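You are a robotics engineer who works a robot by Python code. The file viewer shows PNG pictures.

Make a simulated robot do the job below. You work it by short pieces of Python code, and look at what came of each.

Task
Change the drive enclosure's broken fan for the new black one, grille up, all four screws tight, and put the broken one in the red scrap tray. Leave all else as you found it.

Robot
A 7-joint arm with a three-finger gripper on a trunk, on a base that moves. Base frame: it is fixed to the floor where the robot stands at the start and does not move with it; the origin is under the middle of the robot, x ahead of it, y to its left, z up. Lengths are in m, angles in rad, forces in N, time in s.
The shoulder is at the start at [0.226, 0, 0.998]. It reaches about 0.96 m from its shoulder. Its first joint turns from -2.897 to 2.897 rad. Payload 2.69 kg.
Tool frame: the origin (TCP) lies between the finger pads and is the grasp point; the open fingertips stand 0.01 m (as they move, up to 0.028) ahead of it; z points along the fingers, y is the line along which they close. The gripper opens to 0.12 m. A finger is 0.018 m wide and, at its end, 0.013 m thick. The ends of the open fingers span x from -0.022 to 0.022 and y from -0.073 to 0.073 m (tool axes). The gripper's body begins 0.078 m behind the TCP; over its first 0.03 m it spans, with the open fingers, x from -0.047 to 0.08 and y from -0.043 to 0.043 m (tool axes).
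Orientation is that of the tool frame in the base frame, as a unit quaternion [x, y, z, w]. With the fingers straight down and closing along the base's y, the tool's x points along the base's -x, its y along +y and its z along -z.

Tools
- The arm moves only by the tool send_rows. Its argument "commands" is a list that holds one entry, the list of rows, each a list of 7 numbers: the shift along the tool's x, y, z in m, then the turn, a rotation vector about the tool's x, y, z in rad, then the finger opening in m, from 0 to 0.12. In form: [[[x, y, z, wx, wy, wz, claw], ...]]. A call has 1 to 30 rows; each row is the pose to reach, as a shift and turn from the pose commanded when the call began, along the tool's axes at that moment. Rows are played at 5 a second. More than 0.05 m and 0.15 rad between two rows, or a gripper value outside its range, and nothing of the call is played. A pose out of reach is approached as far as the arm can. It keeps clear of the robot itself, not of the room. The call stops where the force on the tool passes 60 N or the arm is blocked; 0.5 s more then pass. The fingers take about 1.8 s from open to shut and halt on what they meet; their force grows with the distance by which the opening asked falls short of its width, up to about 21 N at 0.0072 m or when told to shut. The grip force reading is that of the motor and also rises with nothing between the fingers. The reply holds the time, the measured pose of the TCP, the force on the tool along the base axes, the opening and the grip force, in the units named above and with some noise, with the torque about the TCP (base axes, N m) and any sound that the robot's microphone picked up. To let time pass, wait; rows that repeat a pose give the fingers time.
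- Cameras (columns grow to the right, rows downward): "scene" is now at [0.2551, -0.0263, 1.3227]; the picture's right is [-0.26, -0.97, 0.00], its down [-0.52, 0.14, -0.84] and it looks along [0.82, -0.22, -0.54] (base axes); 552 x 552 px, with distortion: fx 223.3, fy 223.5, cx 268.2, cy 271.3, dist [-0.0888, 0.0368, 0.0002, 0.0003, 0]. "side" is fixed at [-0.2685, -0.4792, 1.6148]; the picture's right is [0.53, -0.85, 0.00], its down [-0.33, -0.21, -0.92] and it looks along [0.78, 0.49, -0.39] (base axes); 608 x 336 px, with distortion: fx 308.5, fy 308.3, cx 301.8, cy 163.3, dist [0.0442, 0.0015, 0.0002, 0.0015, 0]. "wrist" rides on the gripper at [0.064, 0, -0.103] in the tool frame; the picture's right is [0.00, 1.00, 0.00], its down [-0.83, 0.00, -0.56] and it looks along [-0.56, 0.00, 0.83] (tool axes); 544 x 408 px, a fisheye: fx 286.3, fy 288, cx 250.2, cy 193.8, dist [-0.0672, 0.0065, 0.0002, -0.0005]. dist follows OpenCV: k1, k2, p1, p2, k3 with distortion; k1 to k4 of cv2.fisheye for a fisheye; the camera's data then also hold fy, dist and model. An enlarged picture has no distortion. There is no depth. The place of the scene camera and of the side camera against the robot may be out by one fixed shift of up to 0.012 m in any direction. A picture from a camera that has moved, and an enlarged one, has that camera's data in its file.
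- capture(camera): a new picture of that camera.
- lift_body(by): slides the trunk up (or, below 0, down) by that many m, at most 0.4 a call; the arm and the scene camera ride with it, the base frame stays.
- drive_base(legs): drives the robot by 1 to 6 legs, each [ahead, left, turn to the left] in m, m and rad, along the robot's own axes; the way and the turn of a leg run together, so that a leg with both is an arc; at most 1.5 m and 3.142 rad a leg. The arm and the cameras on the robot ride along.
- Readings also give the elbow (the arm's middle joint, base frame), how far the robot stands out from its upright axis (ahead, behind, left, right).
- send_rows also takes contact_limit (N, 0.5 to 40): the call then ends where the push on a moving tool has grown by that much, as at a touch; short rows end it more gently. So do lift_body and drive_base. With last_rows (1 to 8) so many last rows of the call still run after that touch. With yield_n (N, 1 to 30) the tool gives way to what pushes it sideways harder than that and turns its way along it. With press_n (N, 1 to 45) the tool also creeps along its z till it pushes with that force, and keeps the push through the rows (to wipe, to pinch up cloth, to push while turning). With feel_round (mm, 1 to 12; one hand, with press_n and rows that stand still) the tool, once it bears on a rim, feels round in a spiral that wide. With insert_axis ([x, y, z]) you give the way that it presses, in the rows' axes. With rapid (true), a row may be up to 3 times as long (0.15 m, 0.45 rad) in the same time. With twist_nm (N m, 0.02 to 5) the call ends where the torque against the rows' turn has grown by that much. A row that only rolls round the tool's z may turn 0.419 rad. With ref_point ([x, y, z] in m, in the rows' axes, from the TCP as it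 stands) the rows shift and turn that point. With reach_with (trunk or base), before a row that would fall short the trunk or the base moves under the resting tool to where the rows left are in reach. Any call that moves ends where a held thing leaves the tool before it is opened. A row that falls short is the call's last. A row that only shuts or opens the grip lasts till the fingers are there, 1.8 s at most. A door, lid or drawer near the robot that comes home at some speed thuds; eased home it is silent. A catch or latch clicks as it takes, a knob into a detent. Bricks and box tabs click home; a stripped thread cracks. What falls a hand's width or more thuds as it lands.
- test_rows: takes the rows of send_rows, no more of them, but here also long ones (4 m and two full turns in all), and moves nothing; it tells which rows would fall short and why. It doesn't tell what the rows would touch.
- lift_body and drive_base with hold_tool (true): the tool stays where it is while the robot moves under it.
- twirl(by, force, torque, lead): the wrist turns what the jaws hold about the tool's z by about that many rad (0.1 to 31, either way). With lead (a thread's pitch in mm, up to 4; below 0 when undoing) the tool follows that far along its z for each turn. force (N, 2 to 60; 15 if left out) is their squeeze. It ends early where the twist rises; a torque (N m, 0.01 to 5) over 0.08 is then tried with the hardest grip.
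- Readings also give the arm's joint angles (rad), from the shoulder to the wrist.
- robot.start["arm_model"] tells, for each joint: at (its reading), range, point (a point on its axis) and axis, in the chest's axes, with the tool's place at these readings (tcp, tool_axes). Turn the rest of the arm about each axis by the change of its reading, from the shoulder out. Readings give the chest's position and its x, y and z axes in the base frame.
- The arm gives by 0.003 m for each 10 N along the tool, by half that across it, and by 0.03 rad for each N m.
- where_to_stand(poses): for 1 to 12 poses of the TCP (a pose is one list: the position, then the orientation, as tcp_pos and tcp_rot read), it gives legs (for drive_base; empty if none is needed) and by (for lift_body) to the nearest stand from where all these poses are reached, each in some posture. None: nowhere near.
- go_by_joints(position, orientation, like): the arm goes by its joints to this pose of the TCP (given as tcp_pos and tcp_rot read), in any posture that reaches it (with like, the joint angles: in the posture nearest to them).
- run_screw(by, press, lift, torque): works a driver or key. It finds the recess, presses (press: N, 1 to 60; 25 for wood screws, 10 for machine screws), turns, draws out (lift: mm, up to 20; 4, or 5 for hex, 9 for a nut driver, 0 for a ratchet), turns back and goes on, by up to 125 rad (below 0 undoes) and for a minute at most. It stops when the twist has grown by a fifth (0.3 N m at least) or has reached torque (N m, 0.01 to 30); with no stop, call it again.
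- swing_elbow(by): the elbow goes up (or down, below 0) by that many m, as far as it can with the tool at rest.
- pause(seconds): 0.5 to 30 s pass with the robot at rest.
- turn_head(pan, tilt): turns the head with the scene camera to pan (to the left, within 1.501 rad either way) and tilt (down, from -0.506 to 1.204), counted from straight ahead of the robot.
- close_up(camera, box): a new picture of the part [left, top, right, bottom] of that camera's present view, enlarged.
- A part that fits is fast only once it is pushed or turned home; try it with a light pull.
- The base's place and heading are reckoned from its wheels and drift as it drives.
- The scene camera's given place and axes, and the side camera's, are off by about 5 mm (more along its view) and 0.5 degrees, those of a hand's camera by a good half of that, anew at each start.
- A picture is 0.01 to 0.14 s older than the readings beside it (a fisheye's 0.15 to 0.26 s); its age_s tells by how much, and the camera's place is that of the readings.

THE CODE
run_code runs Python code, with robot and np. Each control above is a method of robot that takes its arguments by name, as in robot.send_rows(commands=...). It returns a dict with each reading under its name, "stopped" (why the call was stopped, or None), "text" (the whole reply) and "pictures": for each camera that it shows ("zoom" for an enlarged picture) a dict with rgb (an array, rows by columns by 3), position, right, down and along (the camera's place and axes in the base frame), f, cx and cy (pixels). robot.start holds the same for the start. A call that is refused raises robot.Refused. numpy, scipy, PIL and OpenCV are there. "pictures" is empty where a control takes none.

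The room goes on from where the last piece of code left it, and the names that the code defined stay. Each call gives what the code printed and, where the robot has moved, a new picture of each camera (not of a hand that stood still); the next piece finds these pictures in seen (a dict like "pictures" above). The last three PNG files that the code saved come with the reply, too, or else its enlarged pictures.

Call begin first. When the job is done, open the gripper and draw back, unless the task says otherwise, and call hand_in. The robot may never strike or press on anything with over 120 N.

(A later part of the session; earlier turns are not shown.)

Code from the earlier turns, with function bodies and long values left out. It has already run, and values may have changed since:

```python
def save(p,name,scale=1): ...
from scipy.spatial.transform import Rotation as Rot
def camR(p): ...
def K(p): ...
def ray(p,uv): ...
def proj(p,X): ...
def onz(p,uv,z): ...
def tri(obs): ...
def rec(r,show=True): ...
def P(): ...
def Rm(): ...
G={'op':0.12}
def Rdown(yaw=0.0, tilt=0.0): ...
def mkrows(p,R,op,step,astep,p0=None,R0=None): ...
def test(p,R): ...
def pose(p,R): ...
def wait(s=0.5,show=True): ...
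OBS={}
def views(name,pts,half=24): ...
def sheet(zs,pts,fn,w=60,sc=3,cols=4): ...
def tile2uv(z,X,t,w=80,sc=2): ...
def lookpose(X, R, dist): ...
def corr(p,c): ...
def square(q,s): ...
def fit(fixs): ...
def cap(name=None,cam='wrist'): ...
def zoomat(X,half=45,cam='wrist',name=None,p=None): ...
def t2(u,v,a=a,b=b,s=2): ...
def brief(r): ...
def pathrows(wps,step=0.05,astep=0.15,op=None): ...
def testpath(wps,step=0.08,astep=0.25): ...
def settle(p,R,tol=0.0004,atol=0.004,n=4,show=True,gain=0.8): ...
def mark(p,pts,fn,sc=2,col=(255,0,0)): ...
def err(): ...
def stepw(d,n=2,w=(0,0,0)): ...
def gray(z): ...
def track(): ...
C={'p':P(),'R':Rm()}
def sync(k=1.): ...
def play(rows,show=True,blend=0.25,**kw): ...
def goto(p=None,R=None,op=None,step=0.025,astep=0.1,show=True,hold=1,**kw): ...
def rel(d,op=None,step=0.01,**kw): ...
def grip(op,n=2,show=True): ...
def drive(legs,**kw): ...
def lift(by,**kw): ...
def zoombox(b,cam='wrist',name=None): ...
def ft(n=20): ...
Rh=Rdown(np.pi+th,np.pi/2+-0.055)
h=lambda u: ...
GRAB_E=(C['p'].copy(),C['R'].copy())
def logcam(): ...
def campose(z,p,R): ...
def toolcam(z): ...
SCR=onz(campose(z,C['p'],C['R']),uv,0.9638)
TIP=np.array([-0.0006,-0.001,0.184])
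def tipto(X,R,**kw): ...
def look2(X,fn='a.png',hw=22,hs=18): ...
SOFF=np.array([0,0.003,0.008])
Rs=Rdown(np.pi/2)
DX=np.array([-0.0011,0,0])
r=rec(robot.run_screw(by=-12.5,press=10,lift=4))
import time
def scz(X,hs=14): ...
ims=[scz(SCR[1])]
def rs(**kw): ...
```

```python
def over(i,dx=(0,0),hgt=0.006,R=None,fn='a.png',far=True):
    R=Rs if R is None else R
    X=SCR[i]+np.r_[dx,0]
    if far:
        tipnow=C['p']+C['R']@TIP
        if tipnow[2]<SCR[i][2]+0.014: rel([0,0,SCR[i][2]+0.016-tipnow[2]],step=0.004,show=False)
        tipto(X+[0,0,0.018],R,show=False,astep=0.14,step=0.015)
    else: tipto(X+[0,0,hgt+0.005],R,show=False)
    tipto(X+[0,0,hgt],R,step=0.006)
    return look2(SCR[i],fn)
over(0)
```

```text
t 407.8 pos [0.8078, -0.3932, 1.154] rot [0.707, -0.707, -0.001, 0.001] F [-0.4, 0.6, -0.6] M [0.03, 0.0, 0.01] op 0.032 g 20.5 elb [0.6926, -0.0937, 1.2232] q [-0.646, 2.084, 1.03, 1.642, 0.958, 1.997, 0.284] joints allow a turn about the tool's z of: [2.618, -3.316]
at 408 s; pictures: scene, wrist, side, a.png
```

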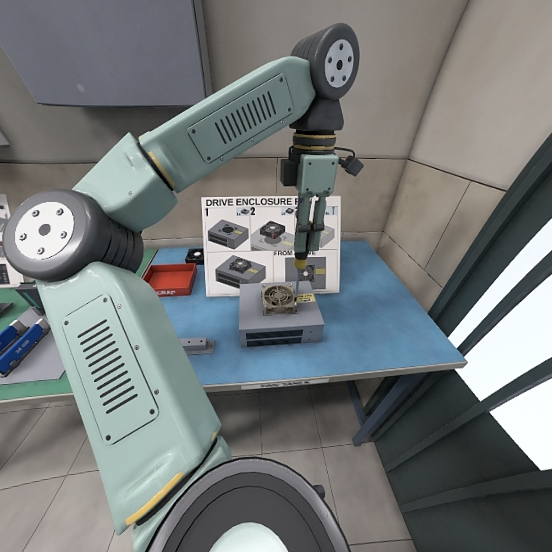

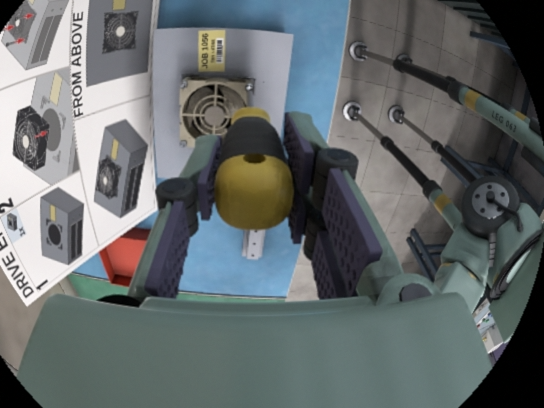

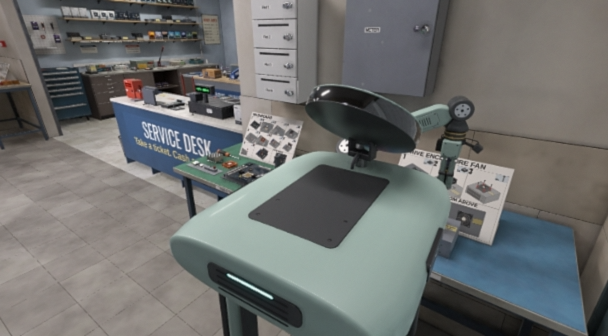

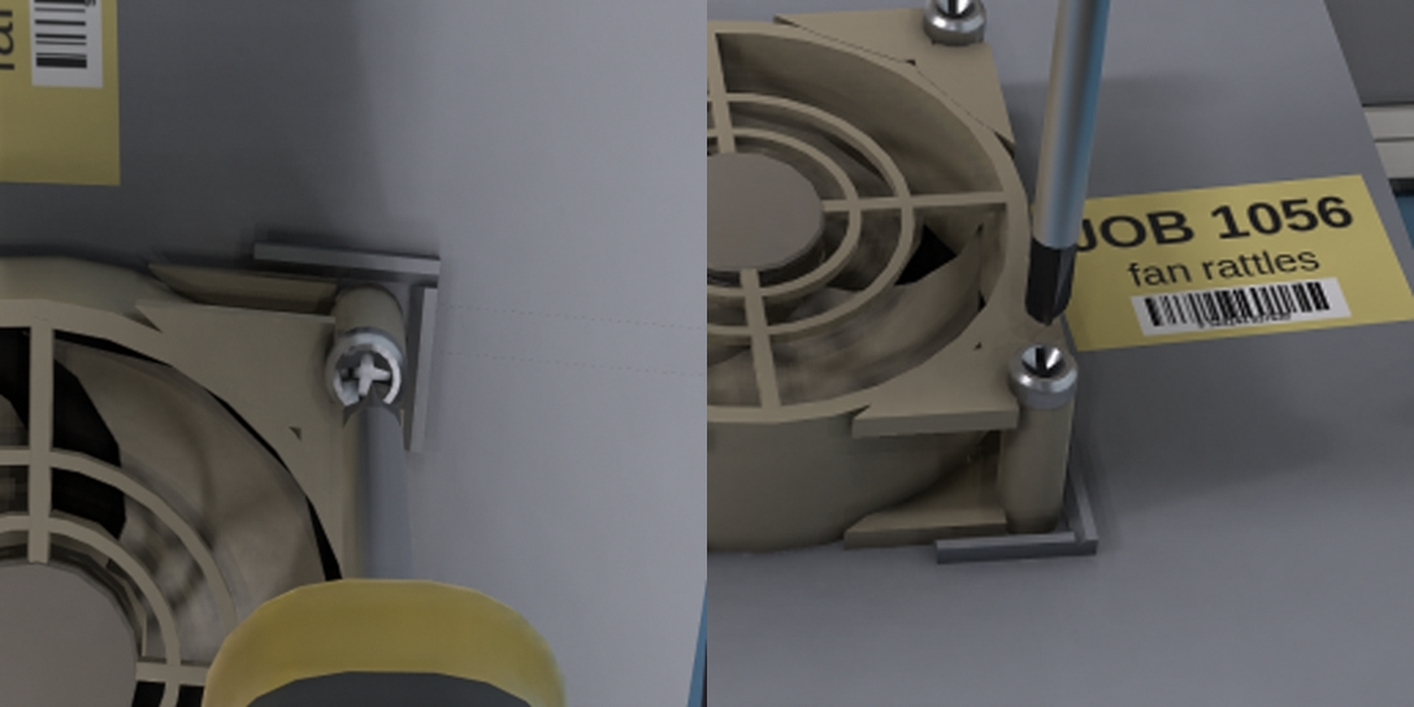

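```python
def undo(i,total=30):
    ims=[scz(SCR[i])]; done=0
    for k in range(4):
        r=rs(by=-max(3.,total-done),press=10,lift=4); done+=abs(r['turned']); ims.append(scz(SCR[i]))
        if r['stopped'] or done>total-2.5 or 'amiss' in r['text']: break
    save(np.hstack([i[150:450,170:380] for i in ims]),'a.png',1.8); print('done',done)
undo(0)
```

```text
t 470.8 pos [0.8106, -0.391, 1.151] rot [0.916, 0.4, 0.005, 0.002] F [-0.1, 0.7, -0.2] M [0.02, -0.03, 0.01] op 0.032 g 21.6 elb [0.6662, -0.0894, 1.2458] q [-0.719, 2.175, 1.098, 1.655, 0.895, 1.901, -2.032] turned: -16.947
wall 70.1 stopped None
t 517.2 pos [0.811, -0.3922, 1.1479] rot [-0.346, 0.938, 0.002, -0.006] F [0.4, 0.2, -1.3] M [0.03, -0.01, 0.02] op 0.032 g 20.8 elb [0.6866, -0.0945, 1.226] q [-0.665, 2.103, 1.056, 1.642, 0.935, 1.97, 1.173] turned: -13.02
wall 50.2 stopped None
done 29.967
at 517 s; pictures: scene, wrist, side, a.png
```

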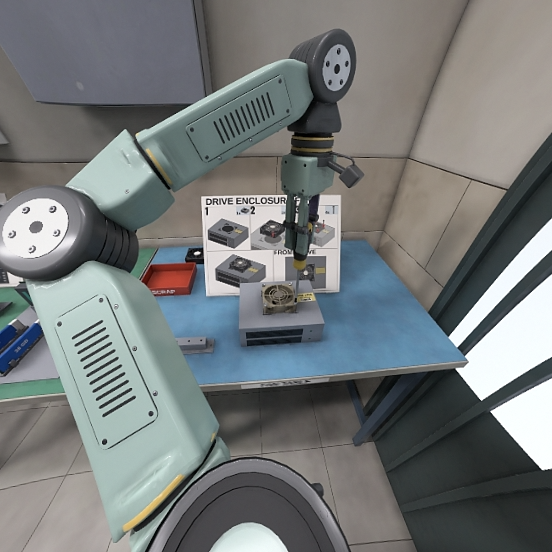

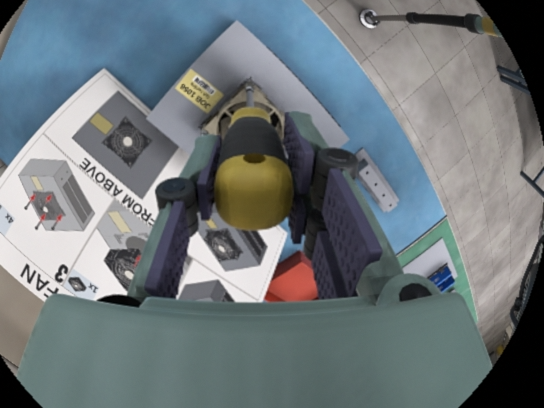

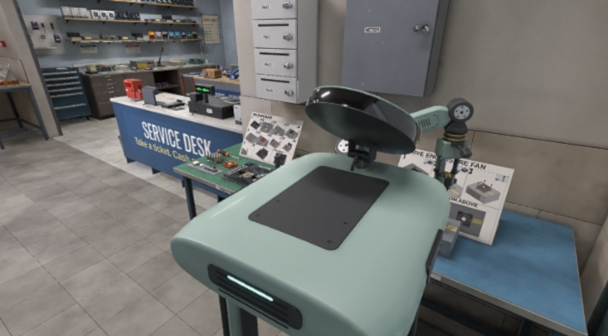

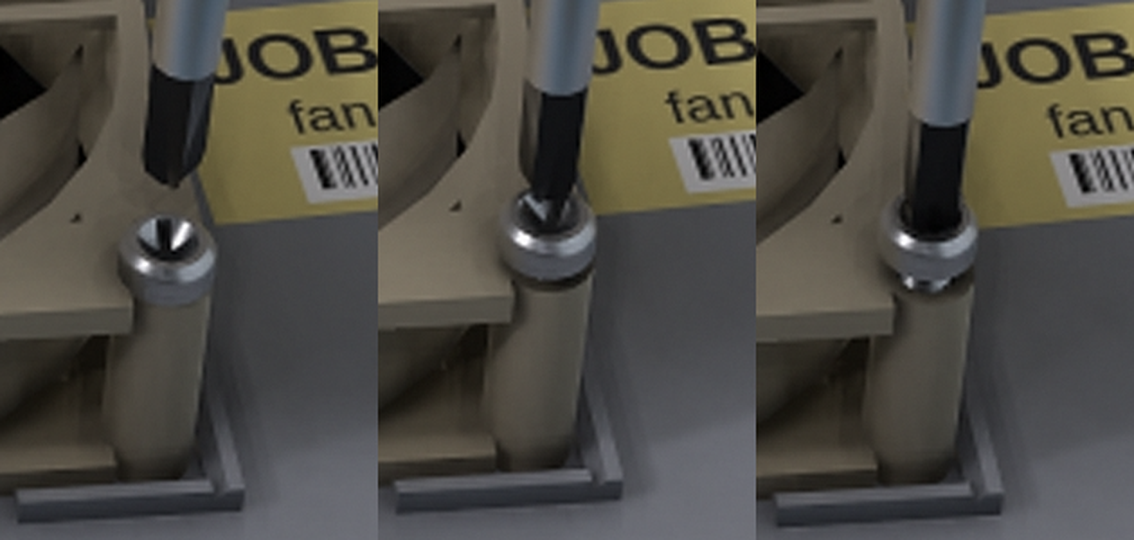

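```python
zw,zs=over(2)
```

```text
t 520.9 pos [0.8784, -0.3989, 1.1529] rot [-0.706, 0.708, -0.003, -0.002] F [0.2, -0.3, -0.7] M [0.0, 0.01, 0.0] op 0.032 g 20.8 elb [0.6969, -0.1243, 1.2354] q [-0.564, 2.142, 1.204, 1.414, 1.014, 1.957, 0.494] joints allow a turn about the tool's z of: [2.443, -3.491]
at 521 s; pictures: scene, wrist, side, a.png
```

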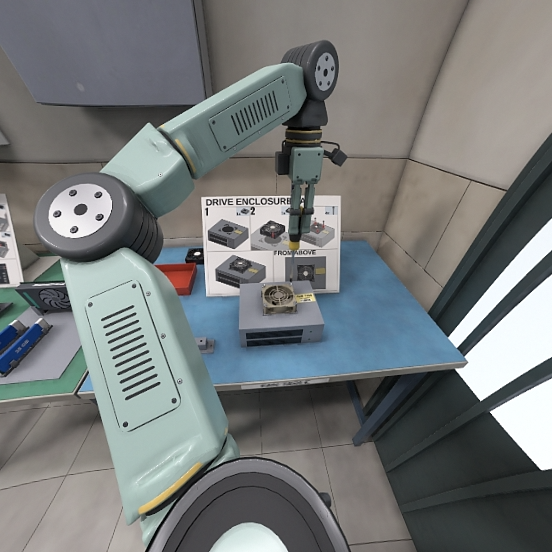

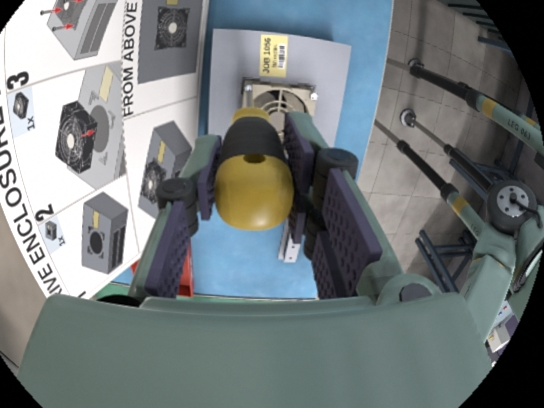

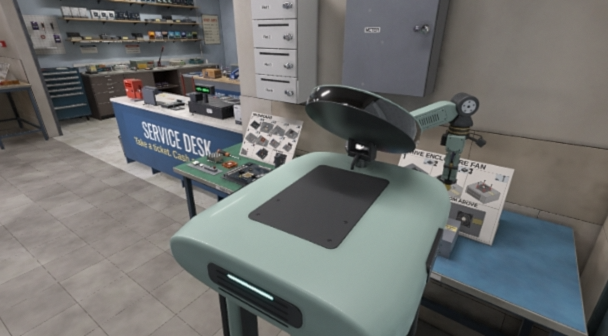

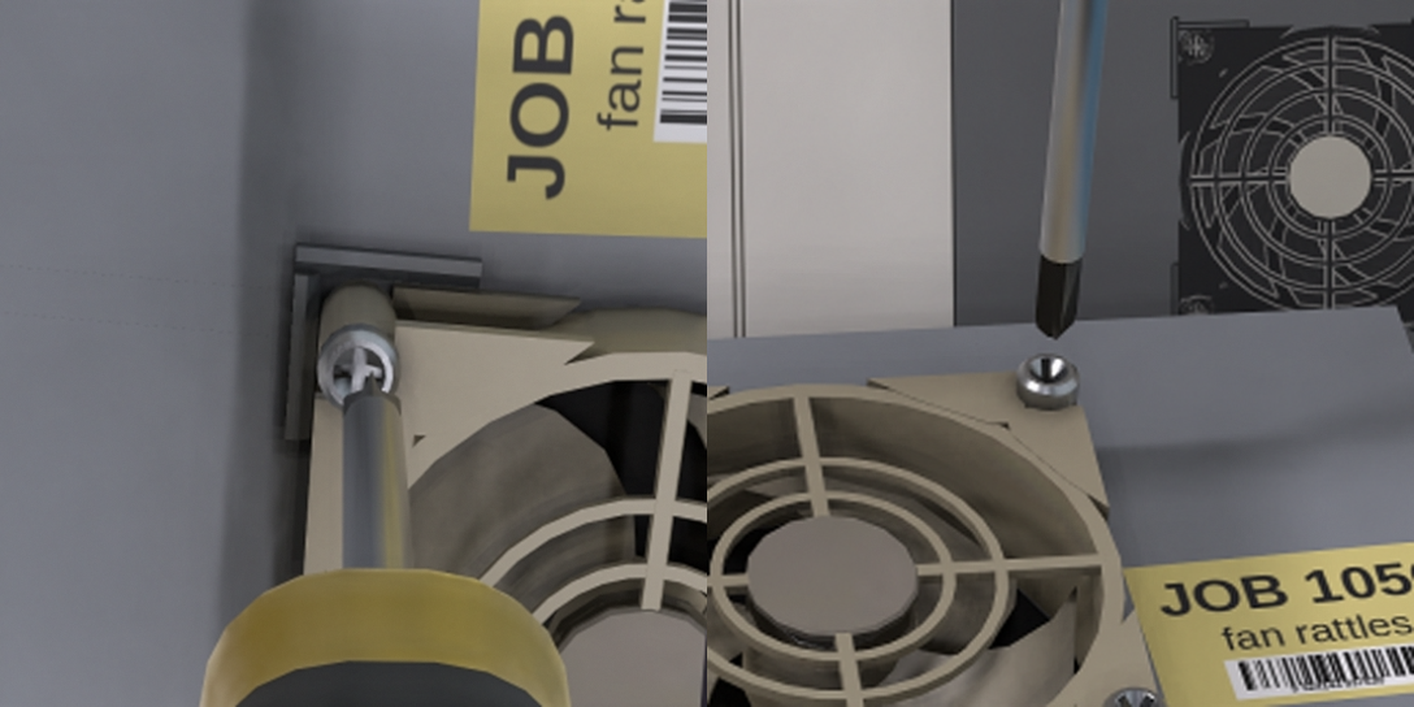

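```python
stepd=np.array([0.0013,0.0004,0])
rel(stepd+[0,0,0.003],show=False); rel([0,0,-0.003],show=False)
undo(2)
zw,zs=over(3,dx=(0.001,0),fn='b.png')
```

```text
t 586.3 pos [0.8815, -0.3941, 1.1498] rot [0.878, 0.478, 0.006, 0.001] F [0.3, 0.1, -0.5] M [0.0, 0.02, -0.06] op 0.032 g 21.0 elb [0.687, -0.1236, 1.2462] q [-0.583, 2.178, 1.253, 1.422, 0.988, 1.913, -2.047] turned: -15.533
wall 63.0 stopped None
t 632.9 pos [0.8813, -0.3953, 1.1477] rot [0.913, -0.408, 0.006, 0.009] F [0.5, -1.3, -0.6] M [-0.03, 0.03, 0.0] op 0.032 g 21.0 elb [0.6865, -0.1175, 1.2459] q [-0.602, 2.173, 1.251, 1.436, 0.972, 1.89, -0.209] turned: -14.434
wall 42.7 stopped None
done 29.967
t 636.8 pos [0.8854, -0.3289, 1.1532] rot [0.708, -0.707, -0.003, -0.003] F [-0.4, 0.9, -1.7] M [-0.03, 0.0, 0.03] op 0.032 g 20.5 elb [0.6783, -0.0788, 1.2265] q [-0.716, 2.108, 1.157, 1.45, 1.037, 1.993, 0.597] joints allow a turn about the tool's z of: [2.269, -3.491]
at 637 s; pictures: scene, wrist, side, a.png, b.png
```

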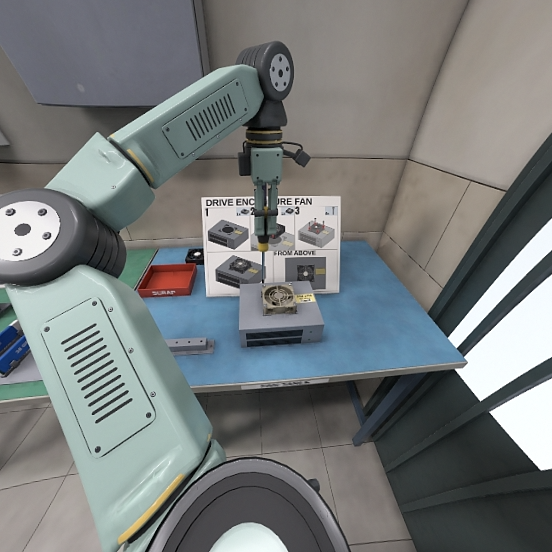

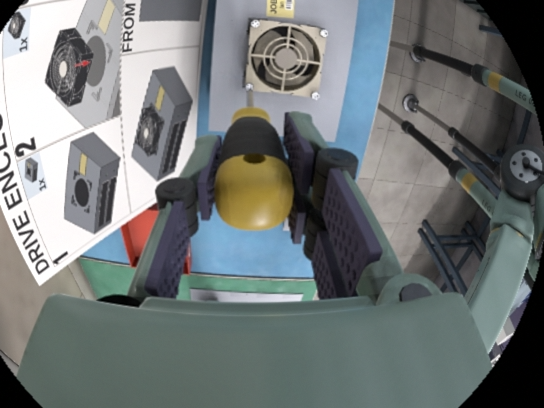

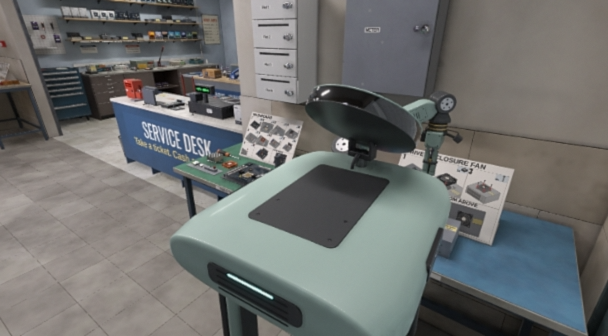

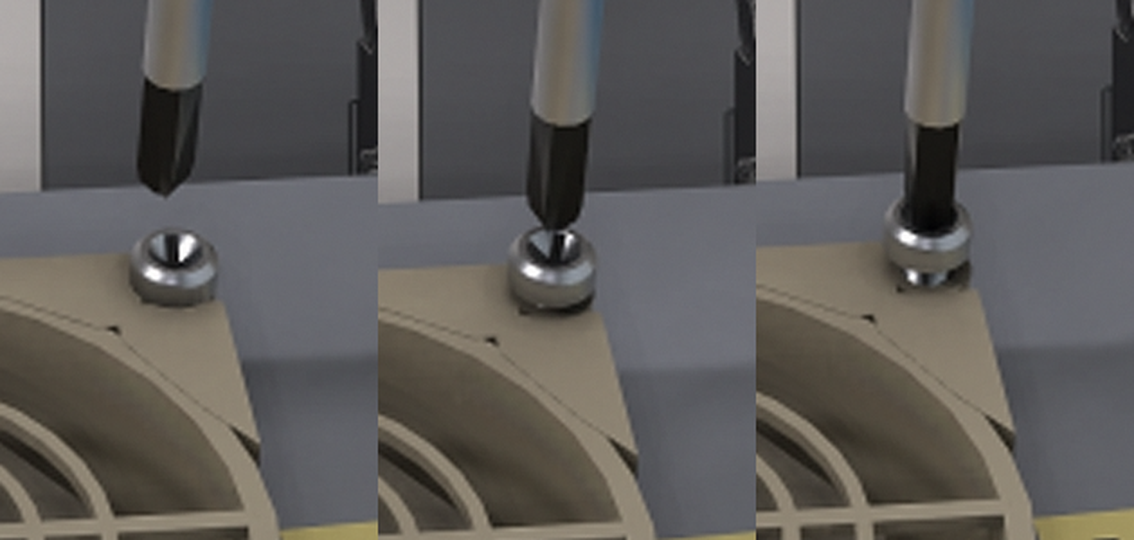

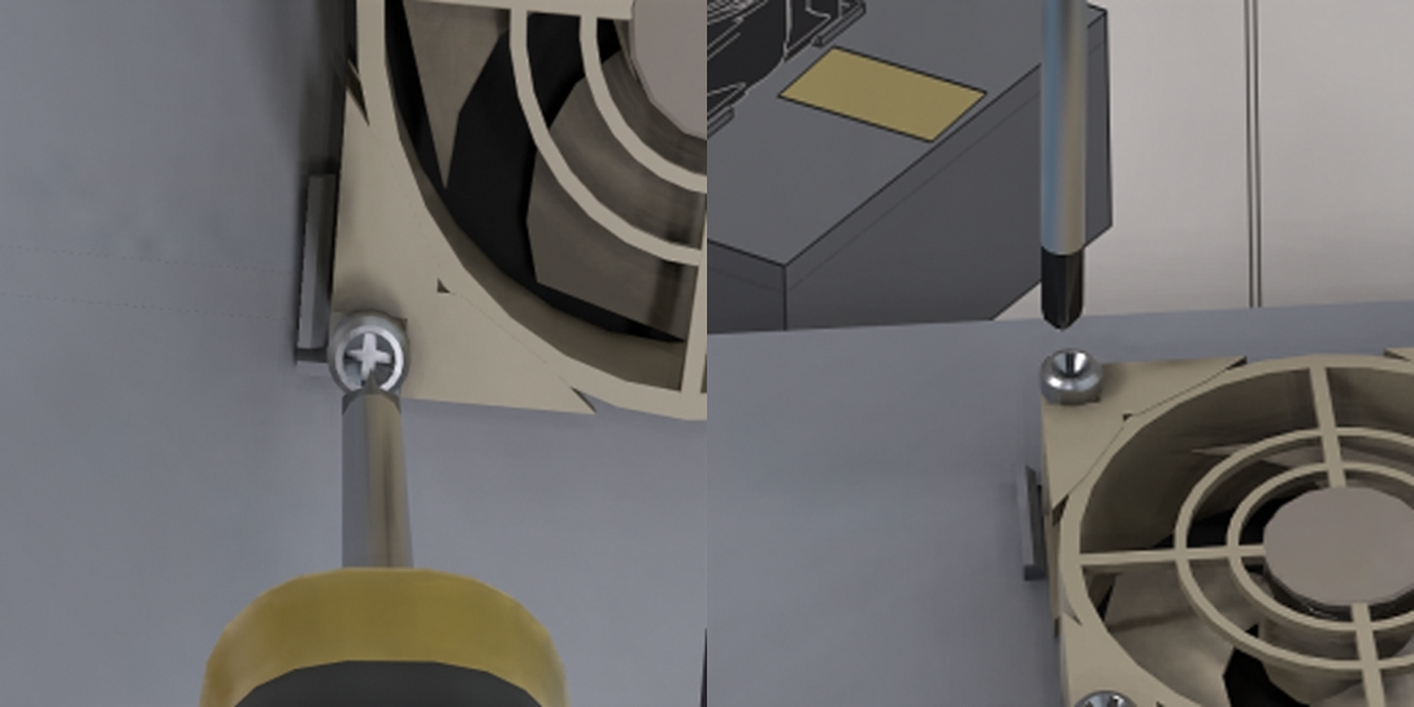

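```python
rel([0,-0.001,0.003],show=False); rel([0,0,-0.003],show=False)
undo(3)
rel([0,0,0.018],step=0.004)
tipto([0.848,-0.345,0.988],Rs,astep=0.14); wait(0.5,False)
save(zoomat(SCR.mean(0)+SOFF,30,cam='scene'),'b.png',1.6)
```

```text
t 695.1 pos [0.8865, -0.3281, 1.1493] rot [0.779, 0.627, 0.007, -0.003] F [0.1, -0.4, -0.7] M [-0.02, -0.01, -0.02] op 0.032 g 21.1 elb [0.6638, -0.0791, 1.2473] q [-0.756, 2.18, 1.234, 1.464, 0.974, 1.915, -2.281] turned: -8.43
wall 54.1 stopped None
t 744.2 pos [0.8867, -0.327, 1.1509] rot [0.877, 0.481, 0.006, 0.0] F [0.2, -0.4, -0.9] M [0.01, -0.02, -0.02] op 0.032 g 21.0 elb [0.6628, -0.0756, 1.2454] q [-0.764, 2.178, 1.229, 1.471, 0.974, 1.909, -1.929] turned: -15.935
wall 45.3 stopped None
t 762.4 pos [0.8862, -0.3267, 1.148] rot [0.999, 0.048, 0.004, 0.0] F [0.4, -0.2, -1.3] M [-0.02, 0.0, -0.01] op 0.032 g 20.9 elb [0.6586, -0.0767, 1.2489] q [-0.77, 2.173, 1.23, 1.484, 0.97, 1.894, -1.026] turned: -5.62 | stopped: it comes no further out
wall 15.9 stopped it comes no further out
done 29.985000000000003
t 763.7 pos [0.8857, -0.3278, 1.1666] rot [0.999, 0.048, 0.005, 0.0] F [0.2, -0.5, -1.0] M [0.0, -0.01, 0.0] op 0.032 g 20.8 elb [0.6662, -0.0825, 1.2468] q [-0.742, 2.169, 1.197, 1.435, 0.986, 1.95, -1.028] joints allow a turn about the tool's z of: [4.014, -1.92]
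t 766.7 pos [0.8477, -0.3441, 1.1716] rot [0.708, -0.706, 0.003, 0.003] F [-0.3, 0.5, -0.1] M [0.02, 0.01, -0.02] op 0.032 g 21.1 elb [0.6777, -0.0764, 1.2335] q [-0.733, 2.114, 1.072, 1.534, 0.979, 2.007, 0.48] joints allow a turn about the tool's z of: [2.443, -3.491]
at 767 s; pictures: scene, wrist, side, a.png, b.png
```

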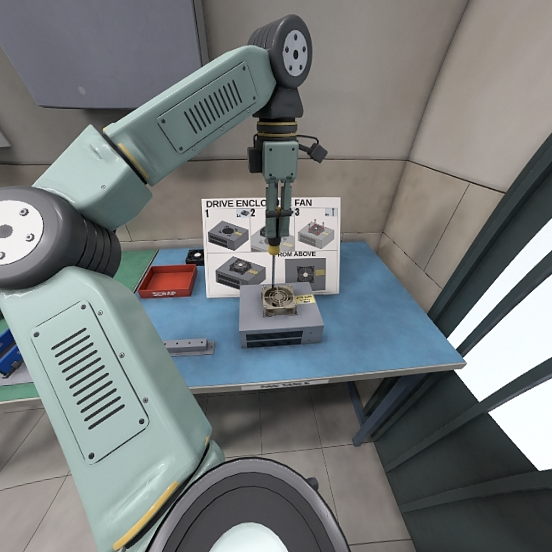

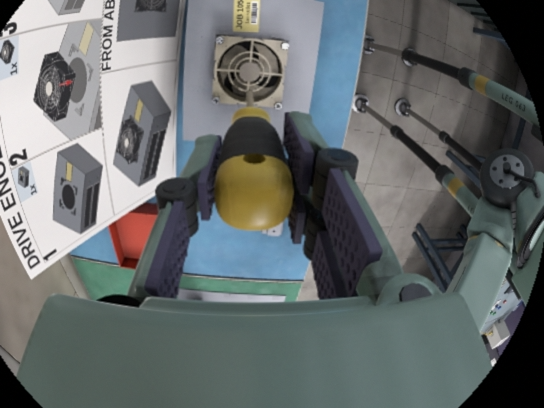

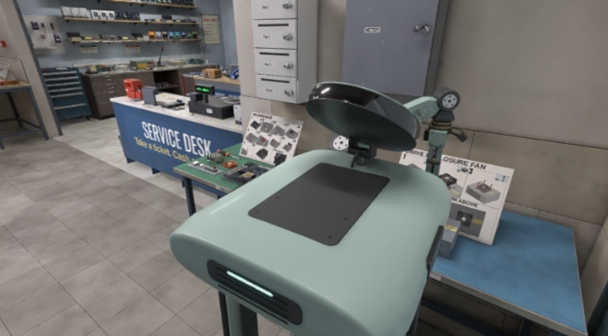

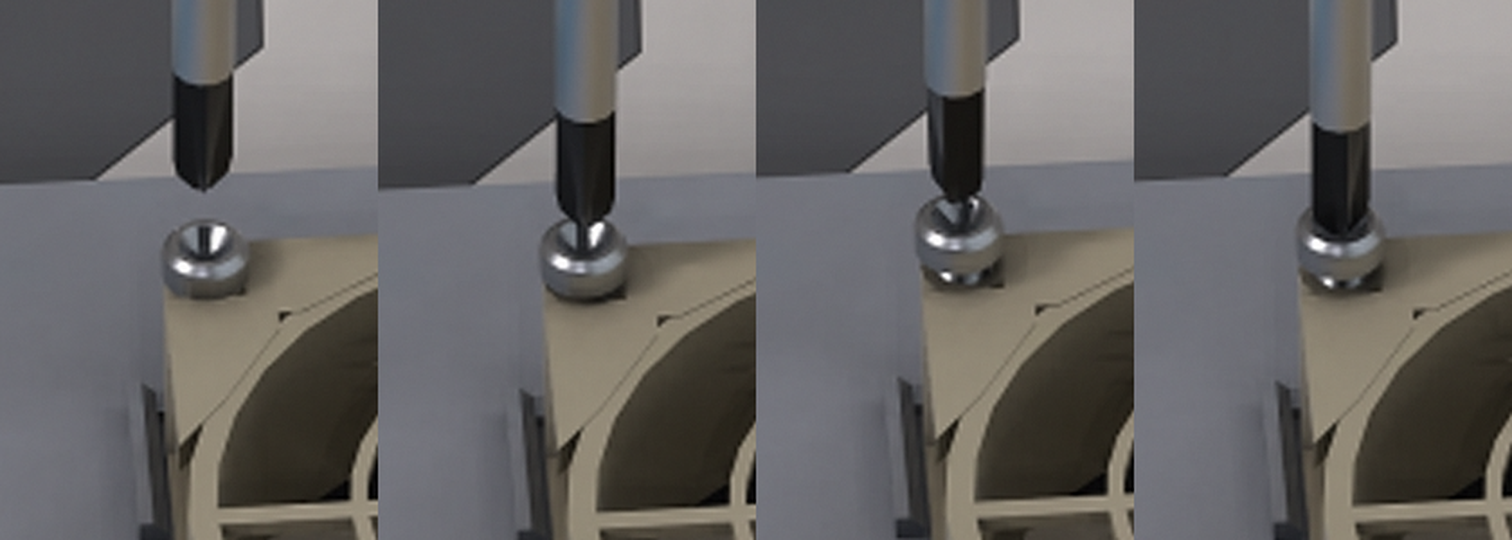

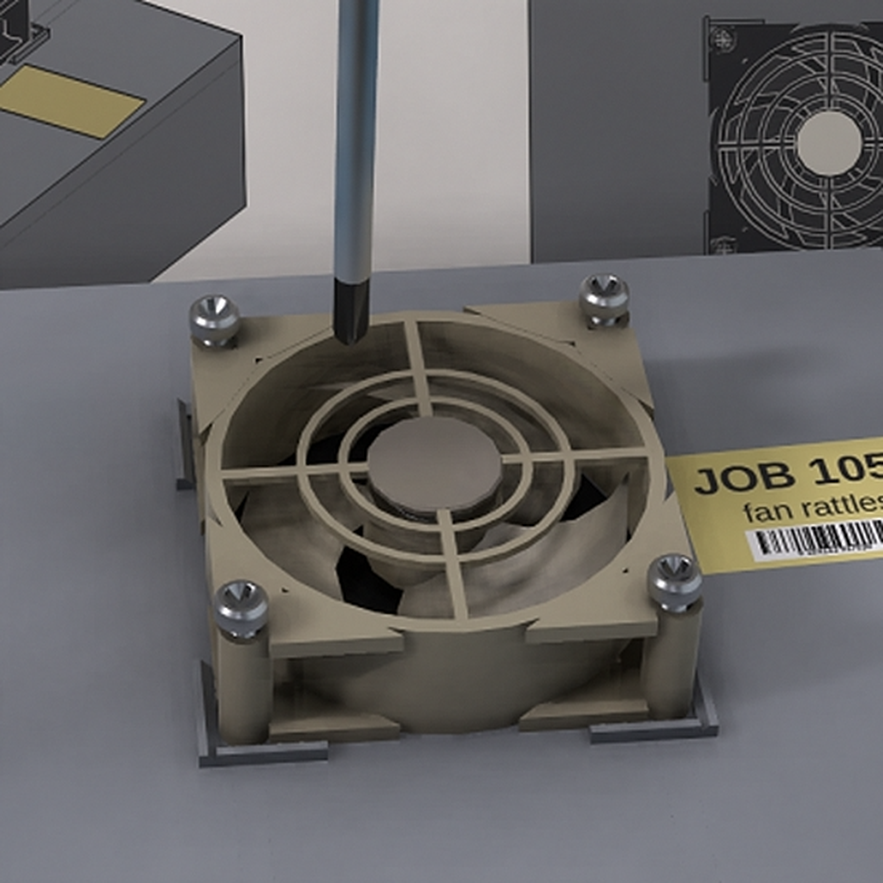

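```python
drive([[-0.25,0.05,0]])
goto([0.60,-0.1,1.17],Rdown(np.pi,0.15),show=False)
goto([0.66,0.0,1.10],Rdown(np.pi,1.2),show=False)
goto(GRAB_E[0]+[0,0,0.12],GRAB_E[1],show=False)
goto(GRAB_E[0]+[0,0,0.03],GRAB_E[1],step=0.015); wait(0.5,False)
p=cap('k1'); save(p,'a.png',2); save(OBS['held0'],'b.png',2)
```

```text
t 769.3 pos [0.5976, -0.2955, 1.1719] rot [0.707, -0.707, 0.002, 0.003] F [-0.8, -0.5, -0.9] M [0.0, -0.02, 0.0] op 0.032 g 20.7 elb [0.4253, -0.0275, 1.2337] q [-0.735, 2.112, 1.07, 1.536, 0.979, 2.007, 0.476] 
[-0.0444, -0.2003, -0.011]
t 779.2 pos [0.6753, 0.0347, 0.9091] rot [0.727, 0.052, 0.679, 0.086] F [0.0, 0.4, -1.1] M [-0.03, 0.04, 0.02] op 0.032 g 21.7 elb [0.1073, 0.0543, 0.7913] q [-1.998, 0.819, 1.562, 2.241, 2.299, 0.508, -0.284] joints allow a turn about the tool's z of: [4.014, -3.316]
at 780 s; pictures: scene, wrist, side, a.png, b.png
```

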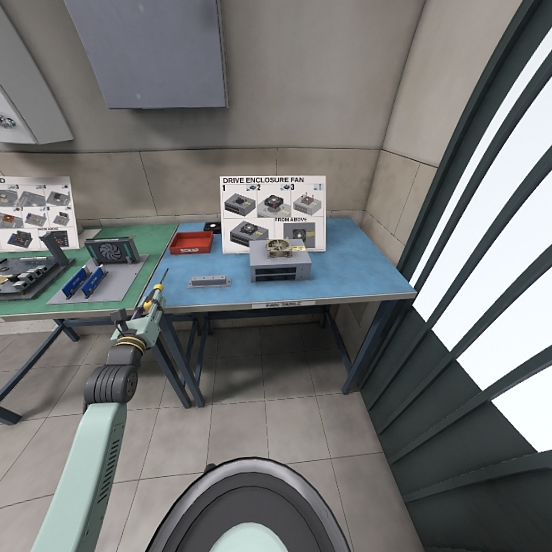

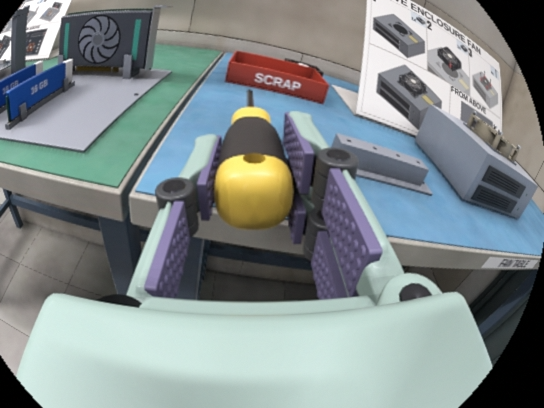

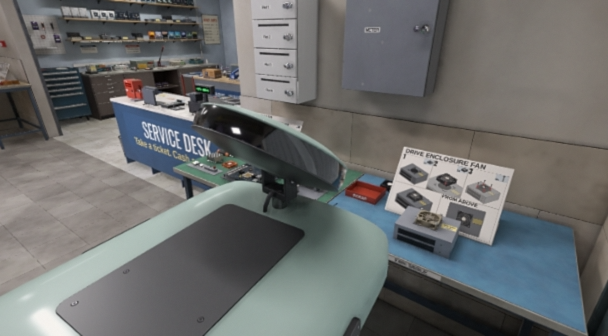

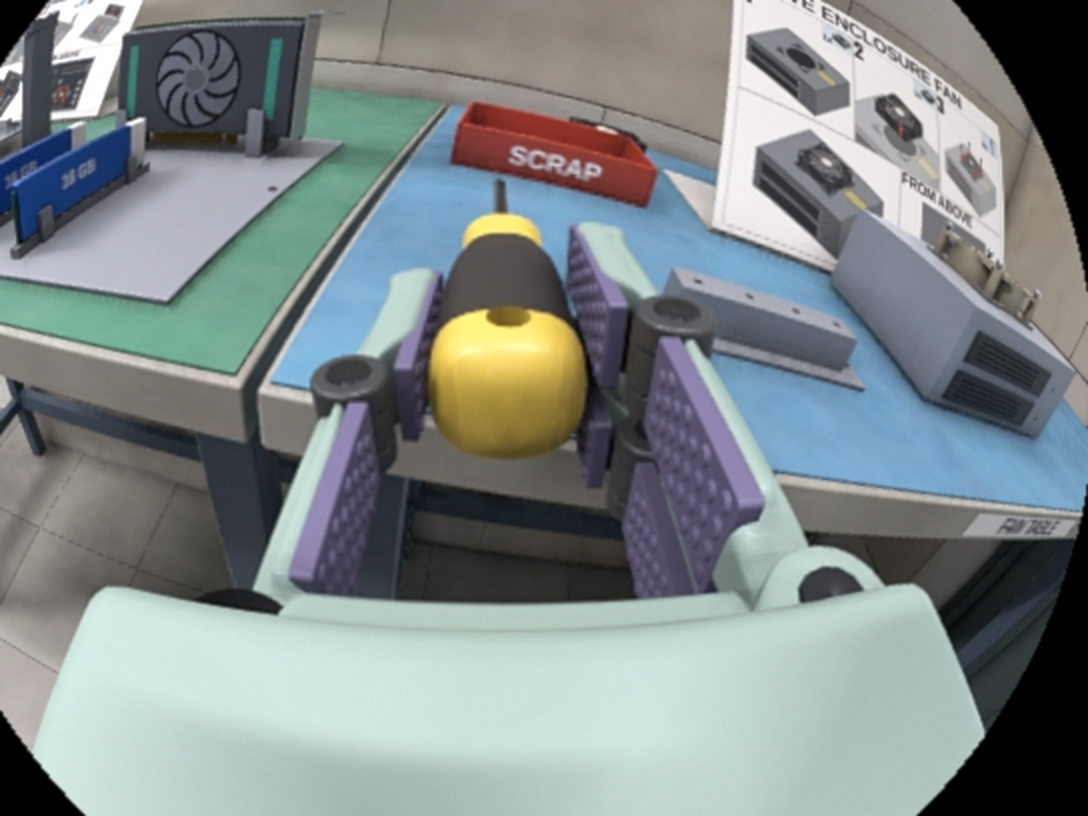

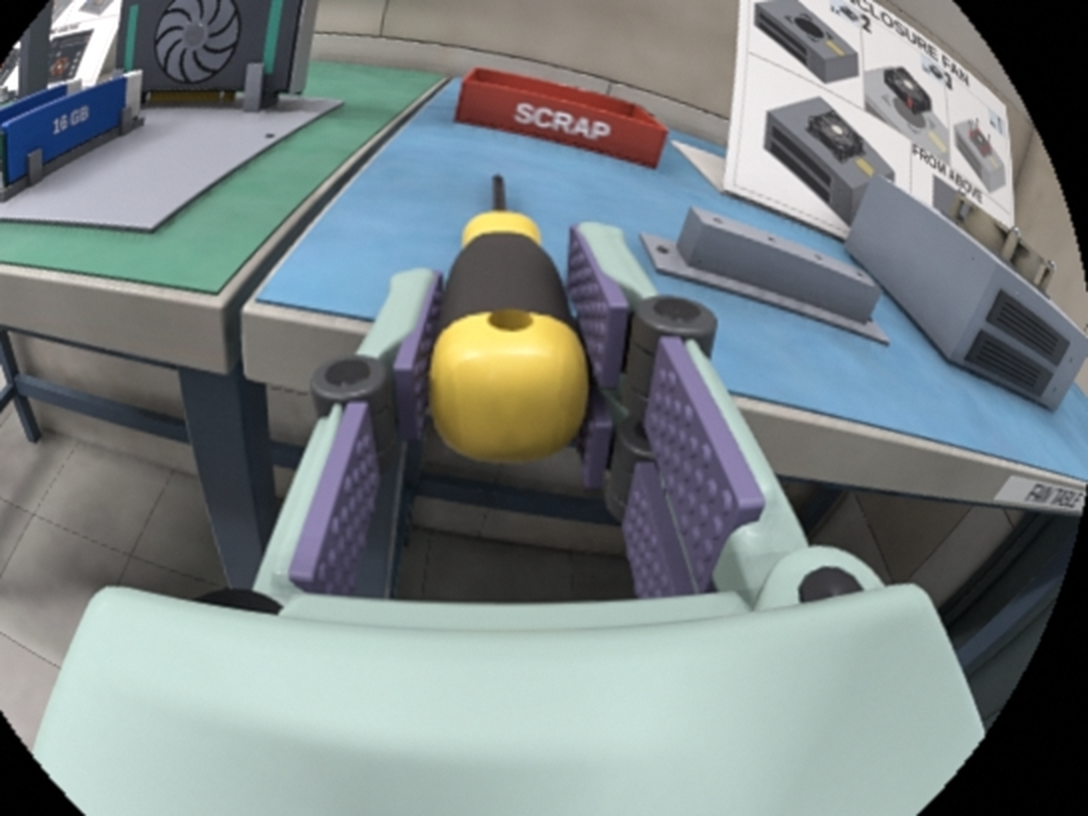

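```python
pa=campose(OBS['held0'],*GRAB_E); pb=campose(OBS['k1'],C['p'],C['R'])
A0=onz(pa,h([(257,299),(217,293),(153,229),(888,342)]),0.86); A1=onz(pb,h([(272,380),(236,373),(167,302),(864,388)]),0.86)
print(A0,A1-A0)
sh=(A1-A0)[:2].mean(0); print(sh)
Rp=Rot.from_rotvec([0,-0.008,0]).as_matrix()@GRAB_E[1]; print(Rp[:,2])
tgt=GRAB_E[0]+sh+[-0.002,0,0]
goto(tgt+[0,0,0.012],Rp,step=0.006)
goto(tgt+[0,0,-0.004],Rp,step=0.001,contact_limit=1.8)
F,M,e=ft(8); print(F,M)
z=zoombox([200,70,300,170]); save(np.hstack([OBS['held0z']['rgb'],z['rgb']]),'a.png')
```

```text
[[ 0.717   0.1056  0.86  ]
 [ 0.7178  0.1199  0.86  ]
 [ 0.7615  0.1691  0.86  ]
 [ 0.7818 -0.1944  0.86  ]] [[-0.0005 -0.0045  0.    ]
 [-0.0005 -0.0051  0.    ]
 [-0.0055 -0.0073  0.    ]
 [-0.0048  0.0038  0.    ]]
[-0.0005 -0.0048  0.    ]
[ 0.9969 -0.0533 -0.0572]
t 780.8 pos [0.6744, 0.0302, 0.8904] rot [0.724, 0.052, 0.683, 0.086] F [0.0, 0.0, -1.2] M [0.0, 0.03, -0.01] op 0.032 g 20.9 elb [0.0997, 0.0411, 0.7804] q [-2.039, 0.787, 1.627, 2.234, 2.314, 0.469, -0.248] joints allow a turn about the tool's z of: [4.014, -3.316]
t 784.5 pos [0.6737, 0.0298, 0.8767] rot [0.724, 0.054, 0.683, 0.087] F [-0.7, 0.0, 0.4] M [0.04, -0.04, 0.03] op 0.032 g 20.7 elb [0.0973, 0.0399, 0.7763] q [-2.056, 0.782, 1.663, 2.215, 2.307, 0.435, -0.218] joints allow a turn about the tool's z of: [3.84, -3.316] | stopped in row 16: the force on the tool changed by as much as was asked; the commanded pose now lies on the row's line, as far along as the tool got
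[0.185  0.0625 2.1787] [ 0.0275 -0.0862 -0.0025]
at 789 s; pictures: scene, wrist, side, a.png
```

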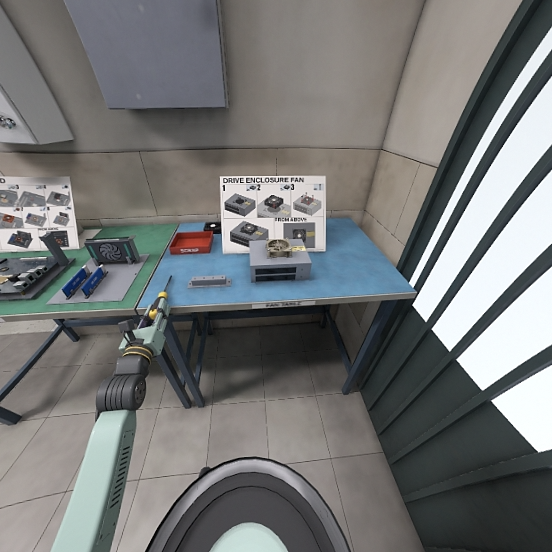

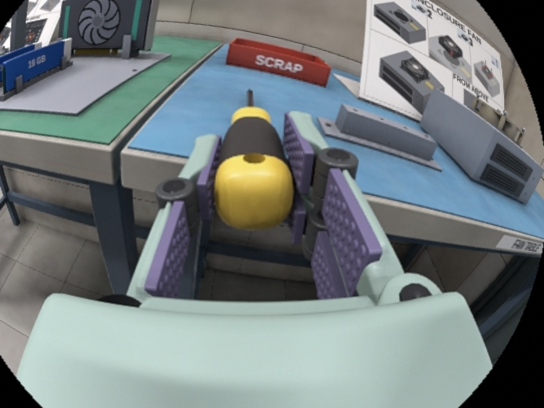

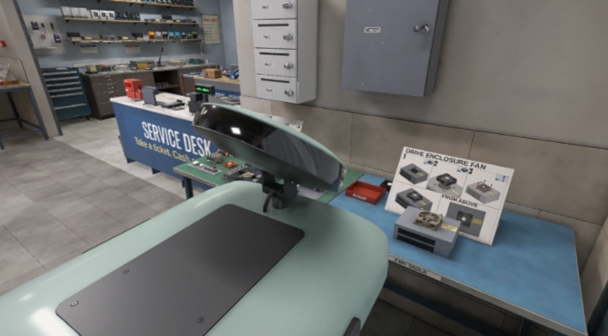

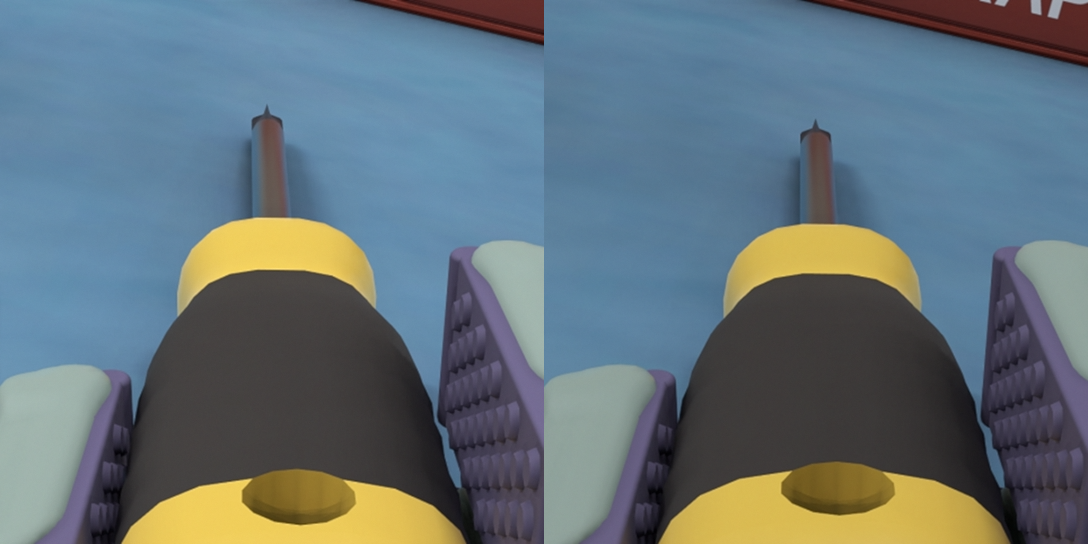

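```python
GRAB_E2=(C['p'].copy(),C['R'].copy())
play([[0,0,0,0,0,0,o] for o in [0.029,0.033,0.037,0.040,0.040]],blend=0); G['op']=0.040
wait(1.0,False); a=cap()['rgb']
grip(0.056,show=False)
goto(C['p']-C['R'][:,2]*0.07,None,step=0.008); wait(0.5,False)
OBS['rest1']=cap(); REST1=(C['p'].copy(),C['R'].copy())
save(a,'a.png')
```

```text
t 789.9 pos [0.6739, 0.0298, 0.8763] rot [0.725, 0.053, 0.681, 0.088] F [0.1, 0.0, -0.1] M [0.03, 0.02, -0.02] op 0.0398 g 0.0 elb [0.0961, 0.0399, 0.7747] q [-2.054, 0.78, 1.662, 2.215, 2.306, 0.442, -0.222] mean force: [-0.27, -0.08, 0.46] | joints allow a turn about the tool's z of: [3.84, -3.316]
t 795.3 pos [0.6035, 0.0331, 0.8817] rot [0.725, 0.052, 0.681, 0.088] F [-0.6, 0.2, 0.1] M [0.01, 0.03, -0.01] op 0.0555 g 0.1 elb [0.2138, -0.191, 0.6762] q [-2.079, -0.065, 1.127, 2.353, 2.065, 1.241, 0.532] joints allow a turn about the tool's z of: [2.443, -4.189]
at 796 s; pictures: scene, wrist, side, a.png
```

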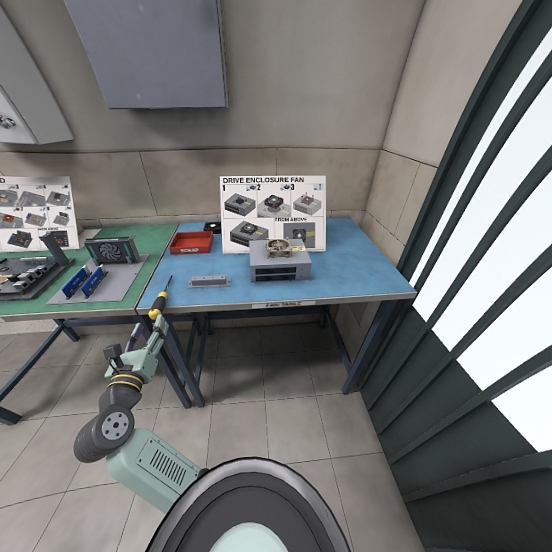

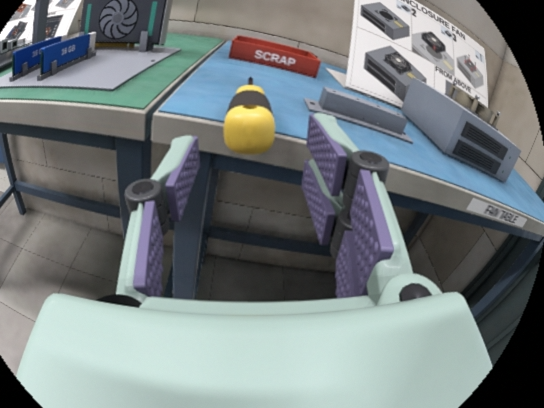

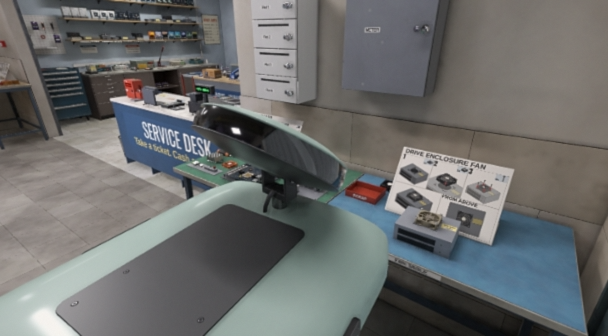

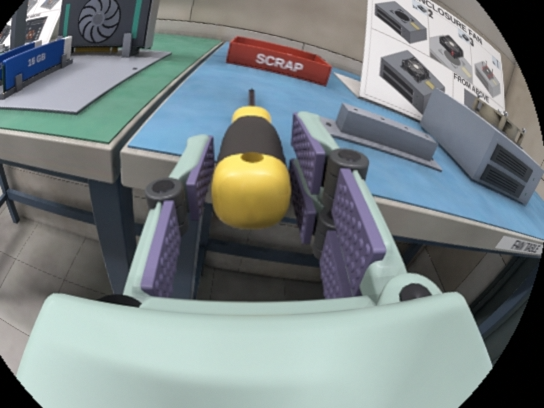

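```python
goto([0.605,0.033,0.95],Rh,step=0.015)
goto([0.67,0.035,1.0],Rh)
testpath([([0.66,0.0,1.10],Rdown(np.pi,1.2)),([0.60,-0.1,1.10],Rdown(np.pi,0.))],0.04,0.12)
```

```text
t 797.2 pos [0.6071, 0.0347, 0.9521] rot [0.727, -0.028, 0.686, 0.025] F [-0.6, 0.2, -0.1] M [0.0, -0.01, 0.0] op 0.0555 g 0.0 elb [0.1596, -0.068, 0.6965] q [-1.969, 0.328, 1.126, 2.405, 2.044, 1.068, 0.353] joints allow a turn about the tool's z of: [1.396, -3.316]
t 798.7 pos [0.6715, 0.035, 1.0019] rot [0.727, -0.028, 0.686, 0.025] F [0.1, 0.2, 0.1] M [0.0, -0.02, 0.0] op 0.0555 g 0.2 elb [0.1933, 0.0228, 0.7481] q [-1.656, 0.607, 0.99, 2.288, 2.169, 0.949, 0.073] joints allow a turn about the tool's z of: [4.189, -3.316]
[3, 13] every row is in reach
at 799 s; pictures: scene, wrist, side
```

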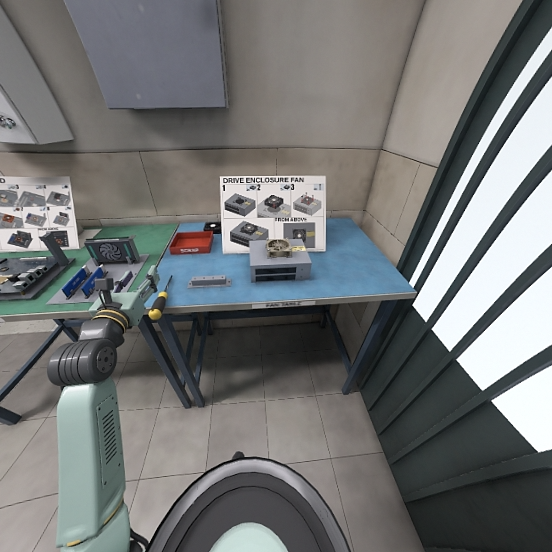

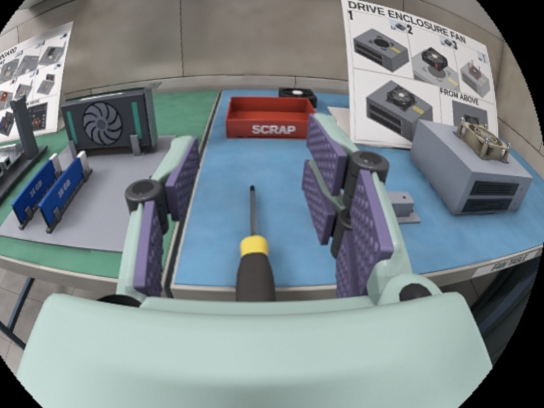

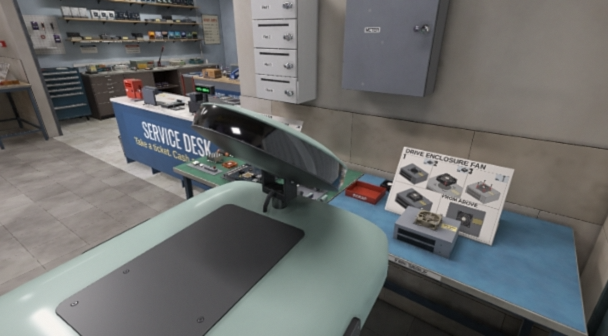

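```python
goto([0.66,0.0,1.10],Rdown(np.pi,1.2),show=False); goto([0.60,-0.1,1.10],Rdown(np.pi,0.))
goto([0.46,-0.2,1.08],Rdown(np.pi/2,0.),op=0.008)
drive([[0.34,-0.05,0]])
rec(robot.turn_head(pan=-0.05,tilt=0.85),False)
goto([0.78,-0.22,1.05],Rdown(np.pi/2)); wait(0.5,False)
a=zoomat(C['p']+[0,0,-0.005],32,cam='scene')['rgb']
goto([0.78,-0.22,1.05],Rdown(0)); wait(0.5,False)
b=zoomat(C['p']+[0,0,-0.005],32,cam='scene')['rgb']
save(np.hstack([a,b]),'a.png',1.3)
save(zoombox([190,95,310,215]),'b.png',1.3)
```

```text
t 802.9 pos [0.5999, -0.0993, 1.1009] rot [1.0, 0.001, -0.002, 0.001] F [-0.2, 0.1, 0.7] M [0.01, 0.04, 0.02] op 0.0555 g 0.0 elb [0.3296, 0.0869, 1.1891] q [-1.204, 1.972, 1.101, 1.7, 1.072, 1.944, -0.703] joints allow a turn about the tool's z of: [3.665, -0.524]
t 806.5 pos [0.4608, -0.1988, 1.0807] rot [-0.707, 0.707, -0.001, 0.002] F [-0.8, 0.6, -0.1] M [0.01, 0.0, 0.0] op 0.0077 g 0.1 elb [0.3162, 0.1008, 1.176] q [-1.237, 1.911, 0.846, 2.175, 0.848, 1.901, 0.365] joints allow a turn about the tool's z of: [2.618, -0.349]
t 809.0 pos [0.7951, -0.2536, 1.0784] rot [-0.707, 0.707, -0.001, 0.002] F [0.3, -0.2, -0.7] M [0.01, -0.01, 0.03] op 0.0077 g 0.0 elb [0.6483, 0.0467, 1.1767] q [-1.236, 1.911, 0.848, 2.175, 0.848, 1.901, 0.365] 
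[0.2845, -0.2517, -0.012]
t 811.1 pos [0.7776, -0.2196, 1.0492] rot [-0.706, 0.708, -0.001, 0.001] F [-0.1, 0.0, -0.7] M [-0.01, 0.02, 0.01] op 0.0084 g 0.1 elb [0.5981, 0.0713, 1.1646] q [-1.405, 1.878, 0.867, 2.274, 0.86, 1.848, 0.471] joints allow a turn about the tool's z of: [2.618, -0.349]
t 815.2 pos [0.7804, -0.2207, 1.0509] rot [0.0, 1.0, 0.0, -0.001] F [0.4, -0.4, -0.2] M [-0.02, -0.01, 0.01] op 0.0084 g 0.1 elb [0.6001, 0.0695, 1.1633] q [-1.396, 1.88, 0.874, 2.264, 0.86, 1.85, 2.04] joints allow a turn about the tool's z of: [1.047, -0.349]
at 816 s; pictures: scene, wrist, side, a.png, b.png
```

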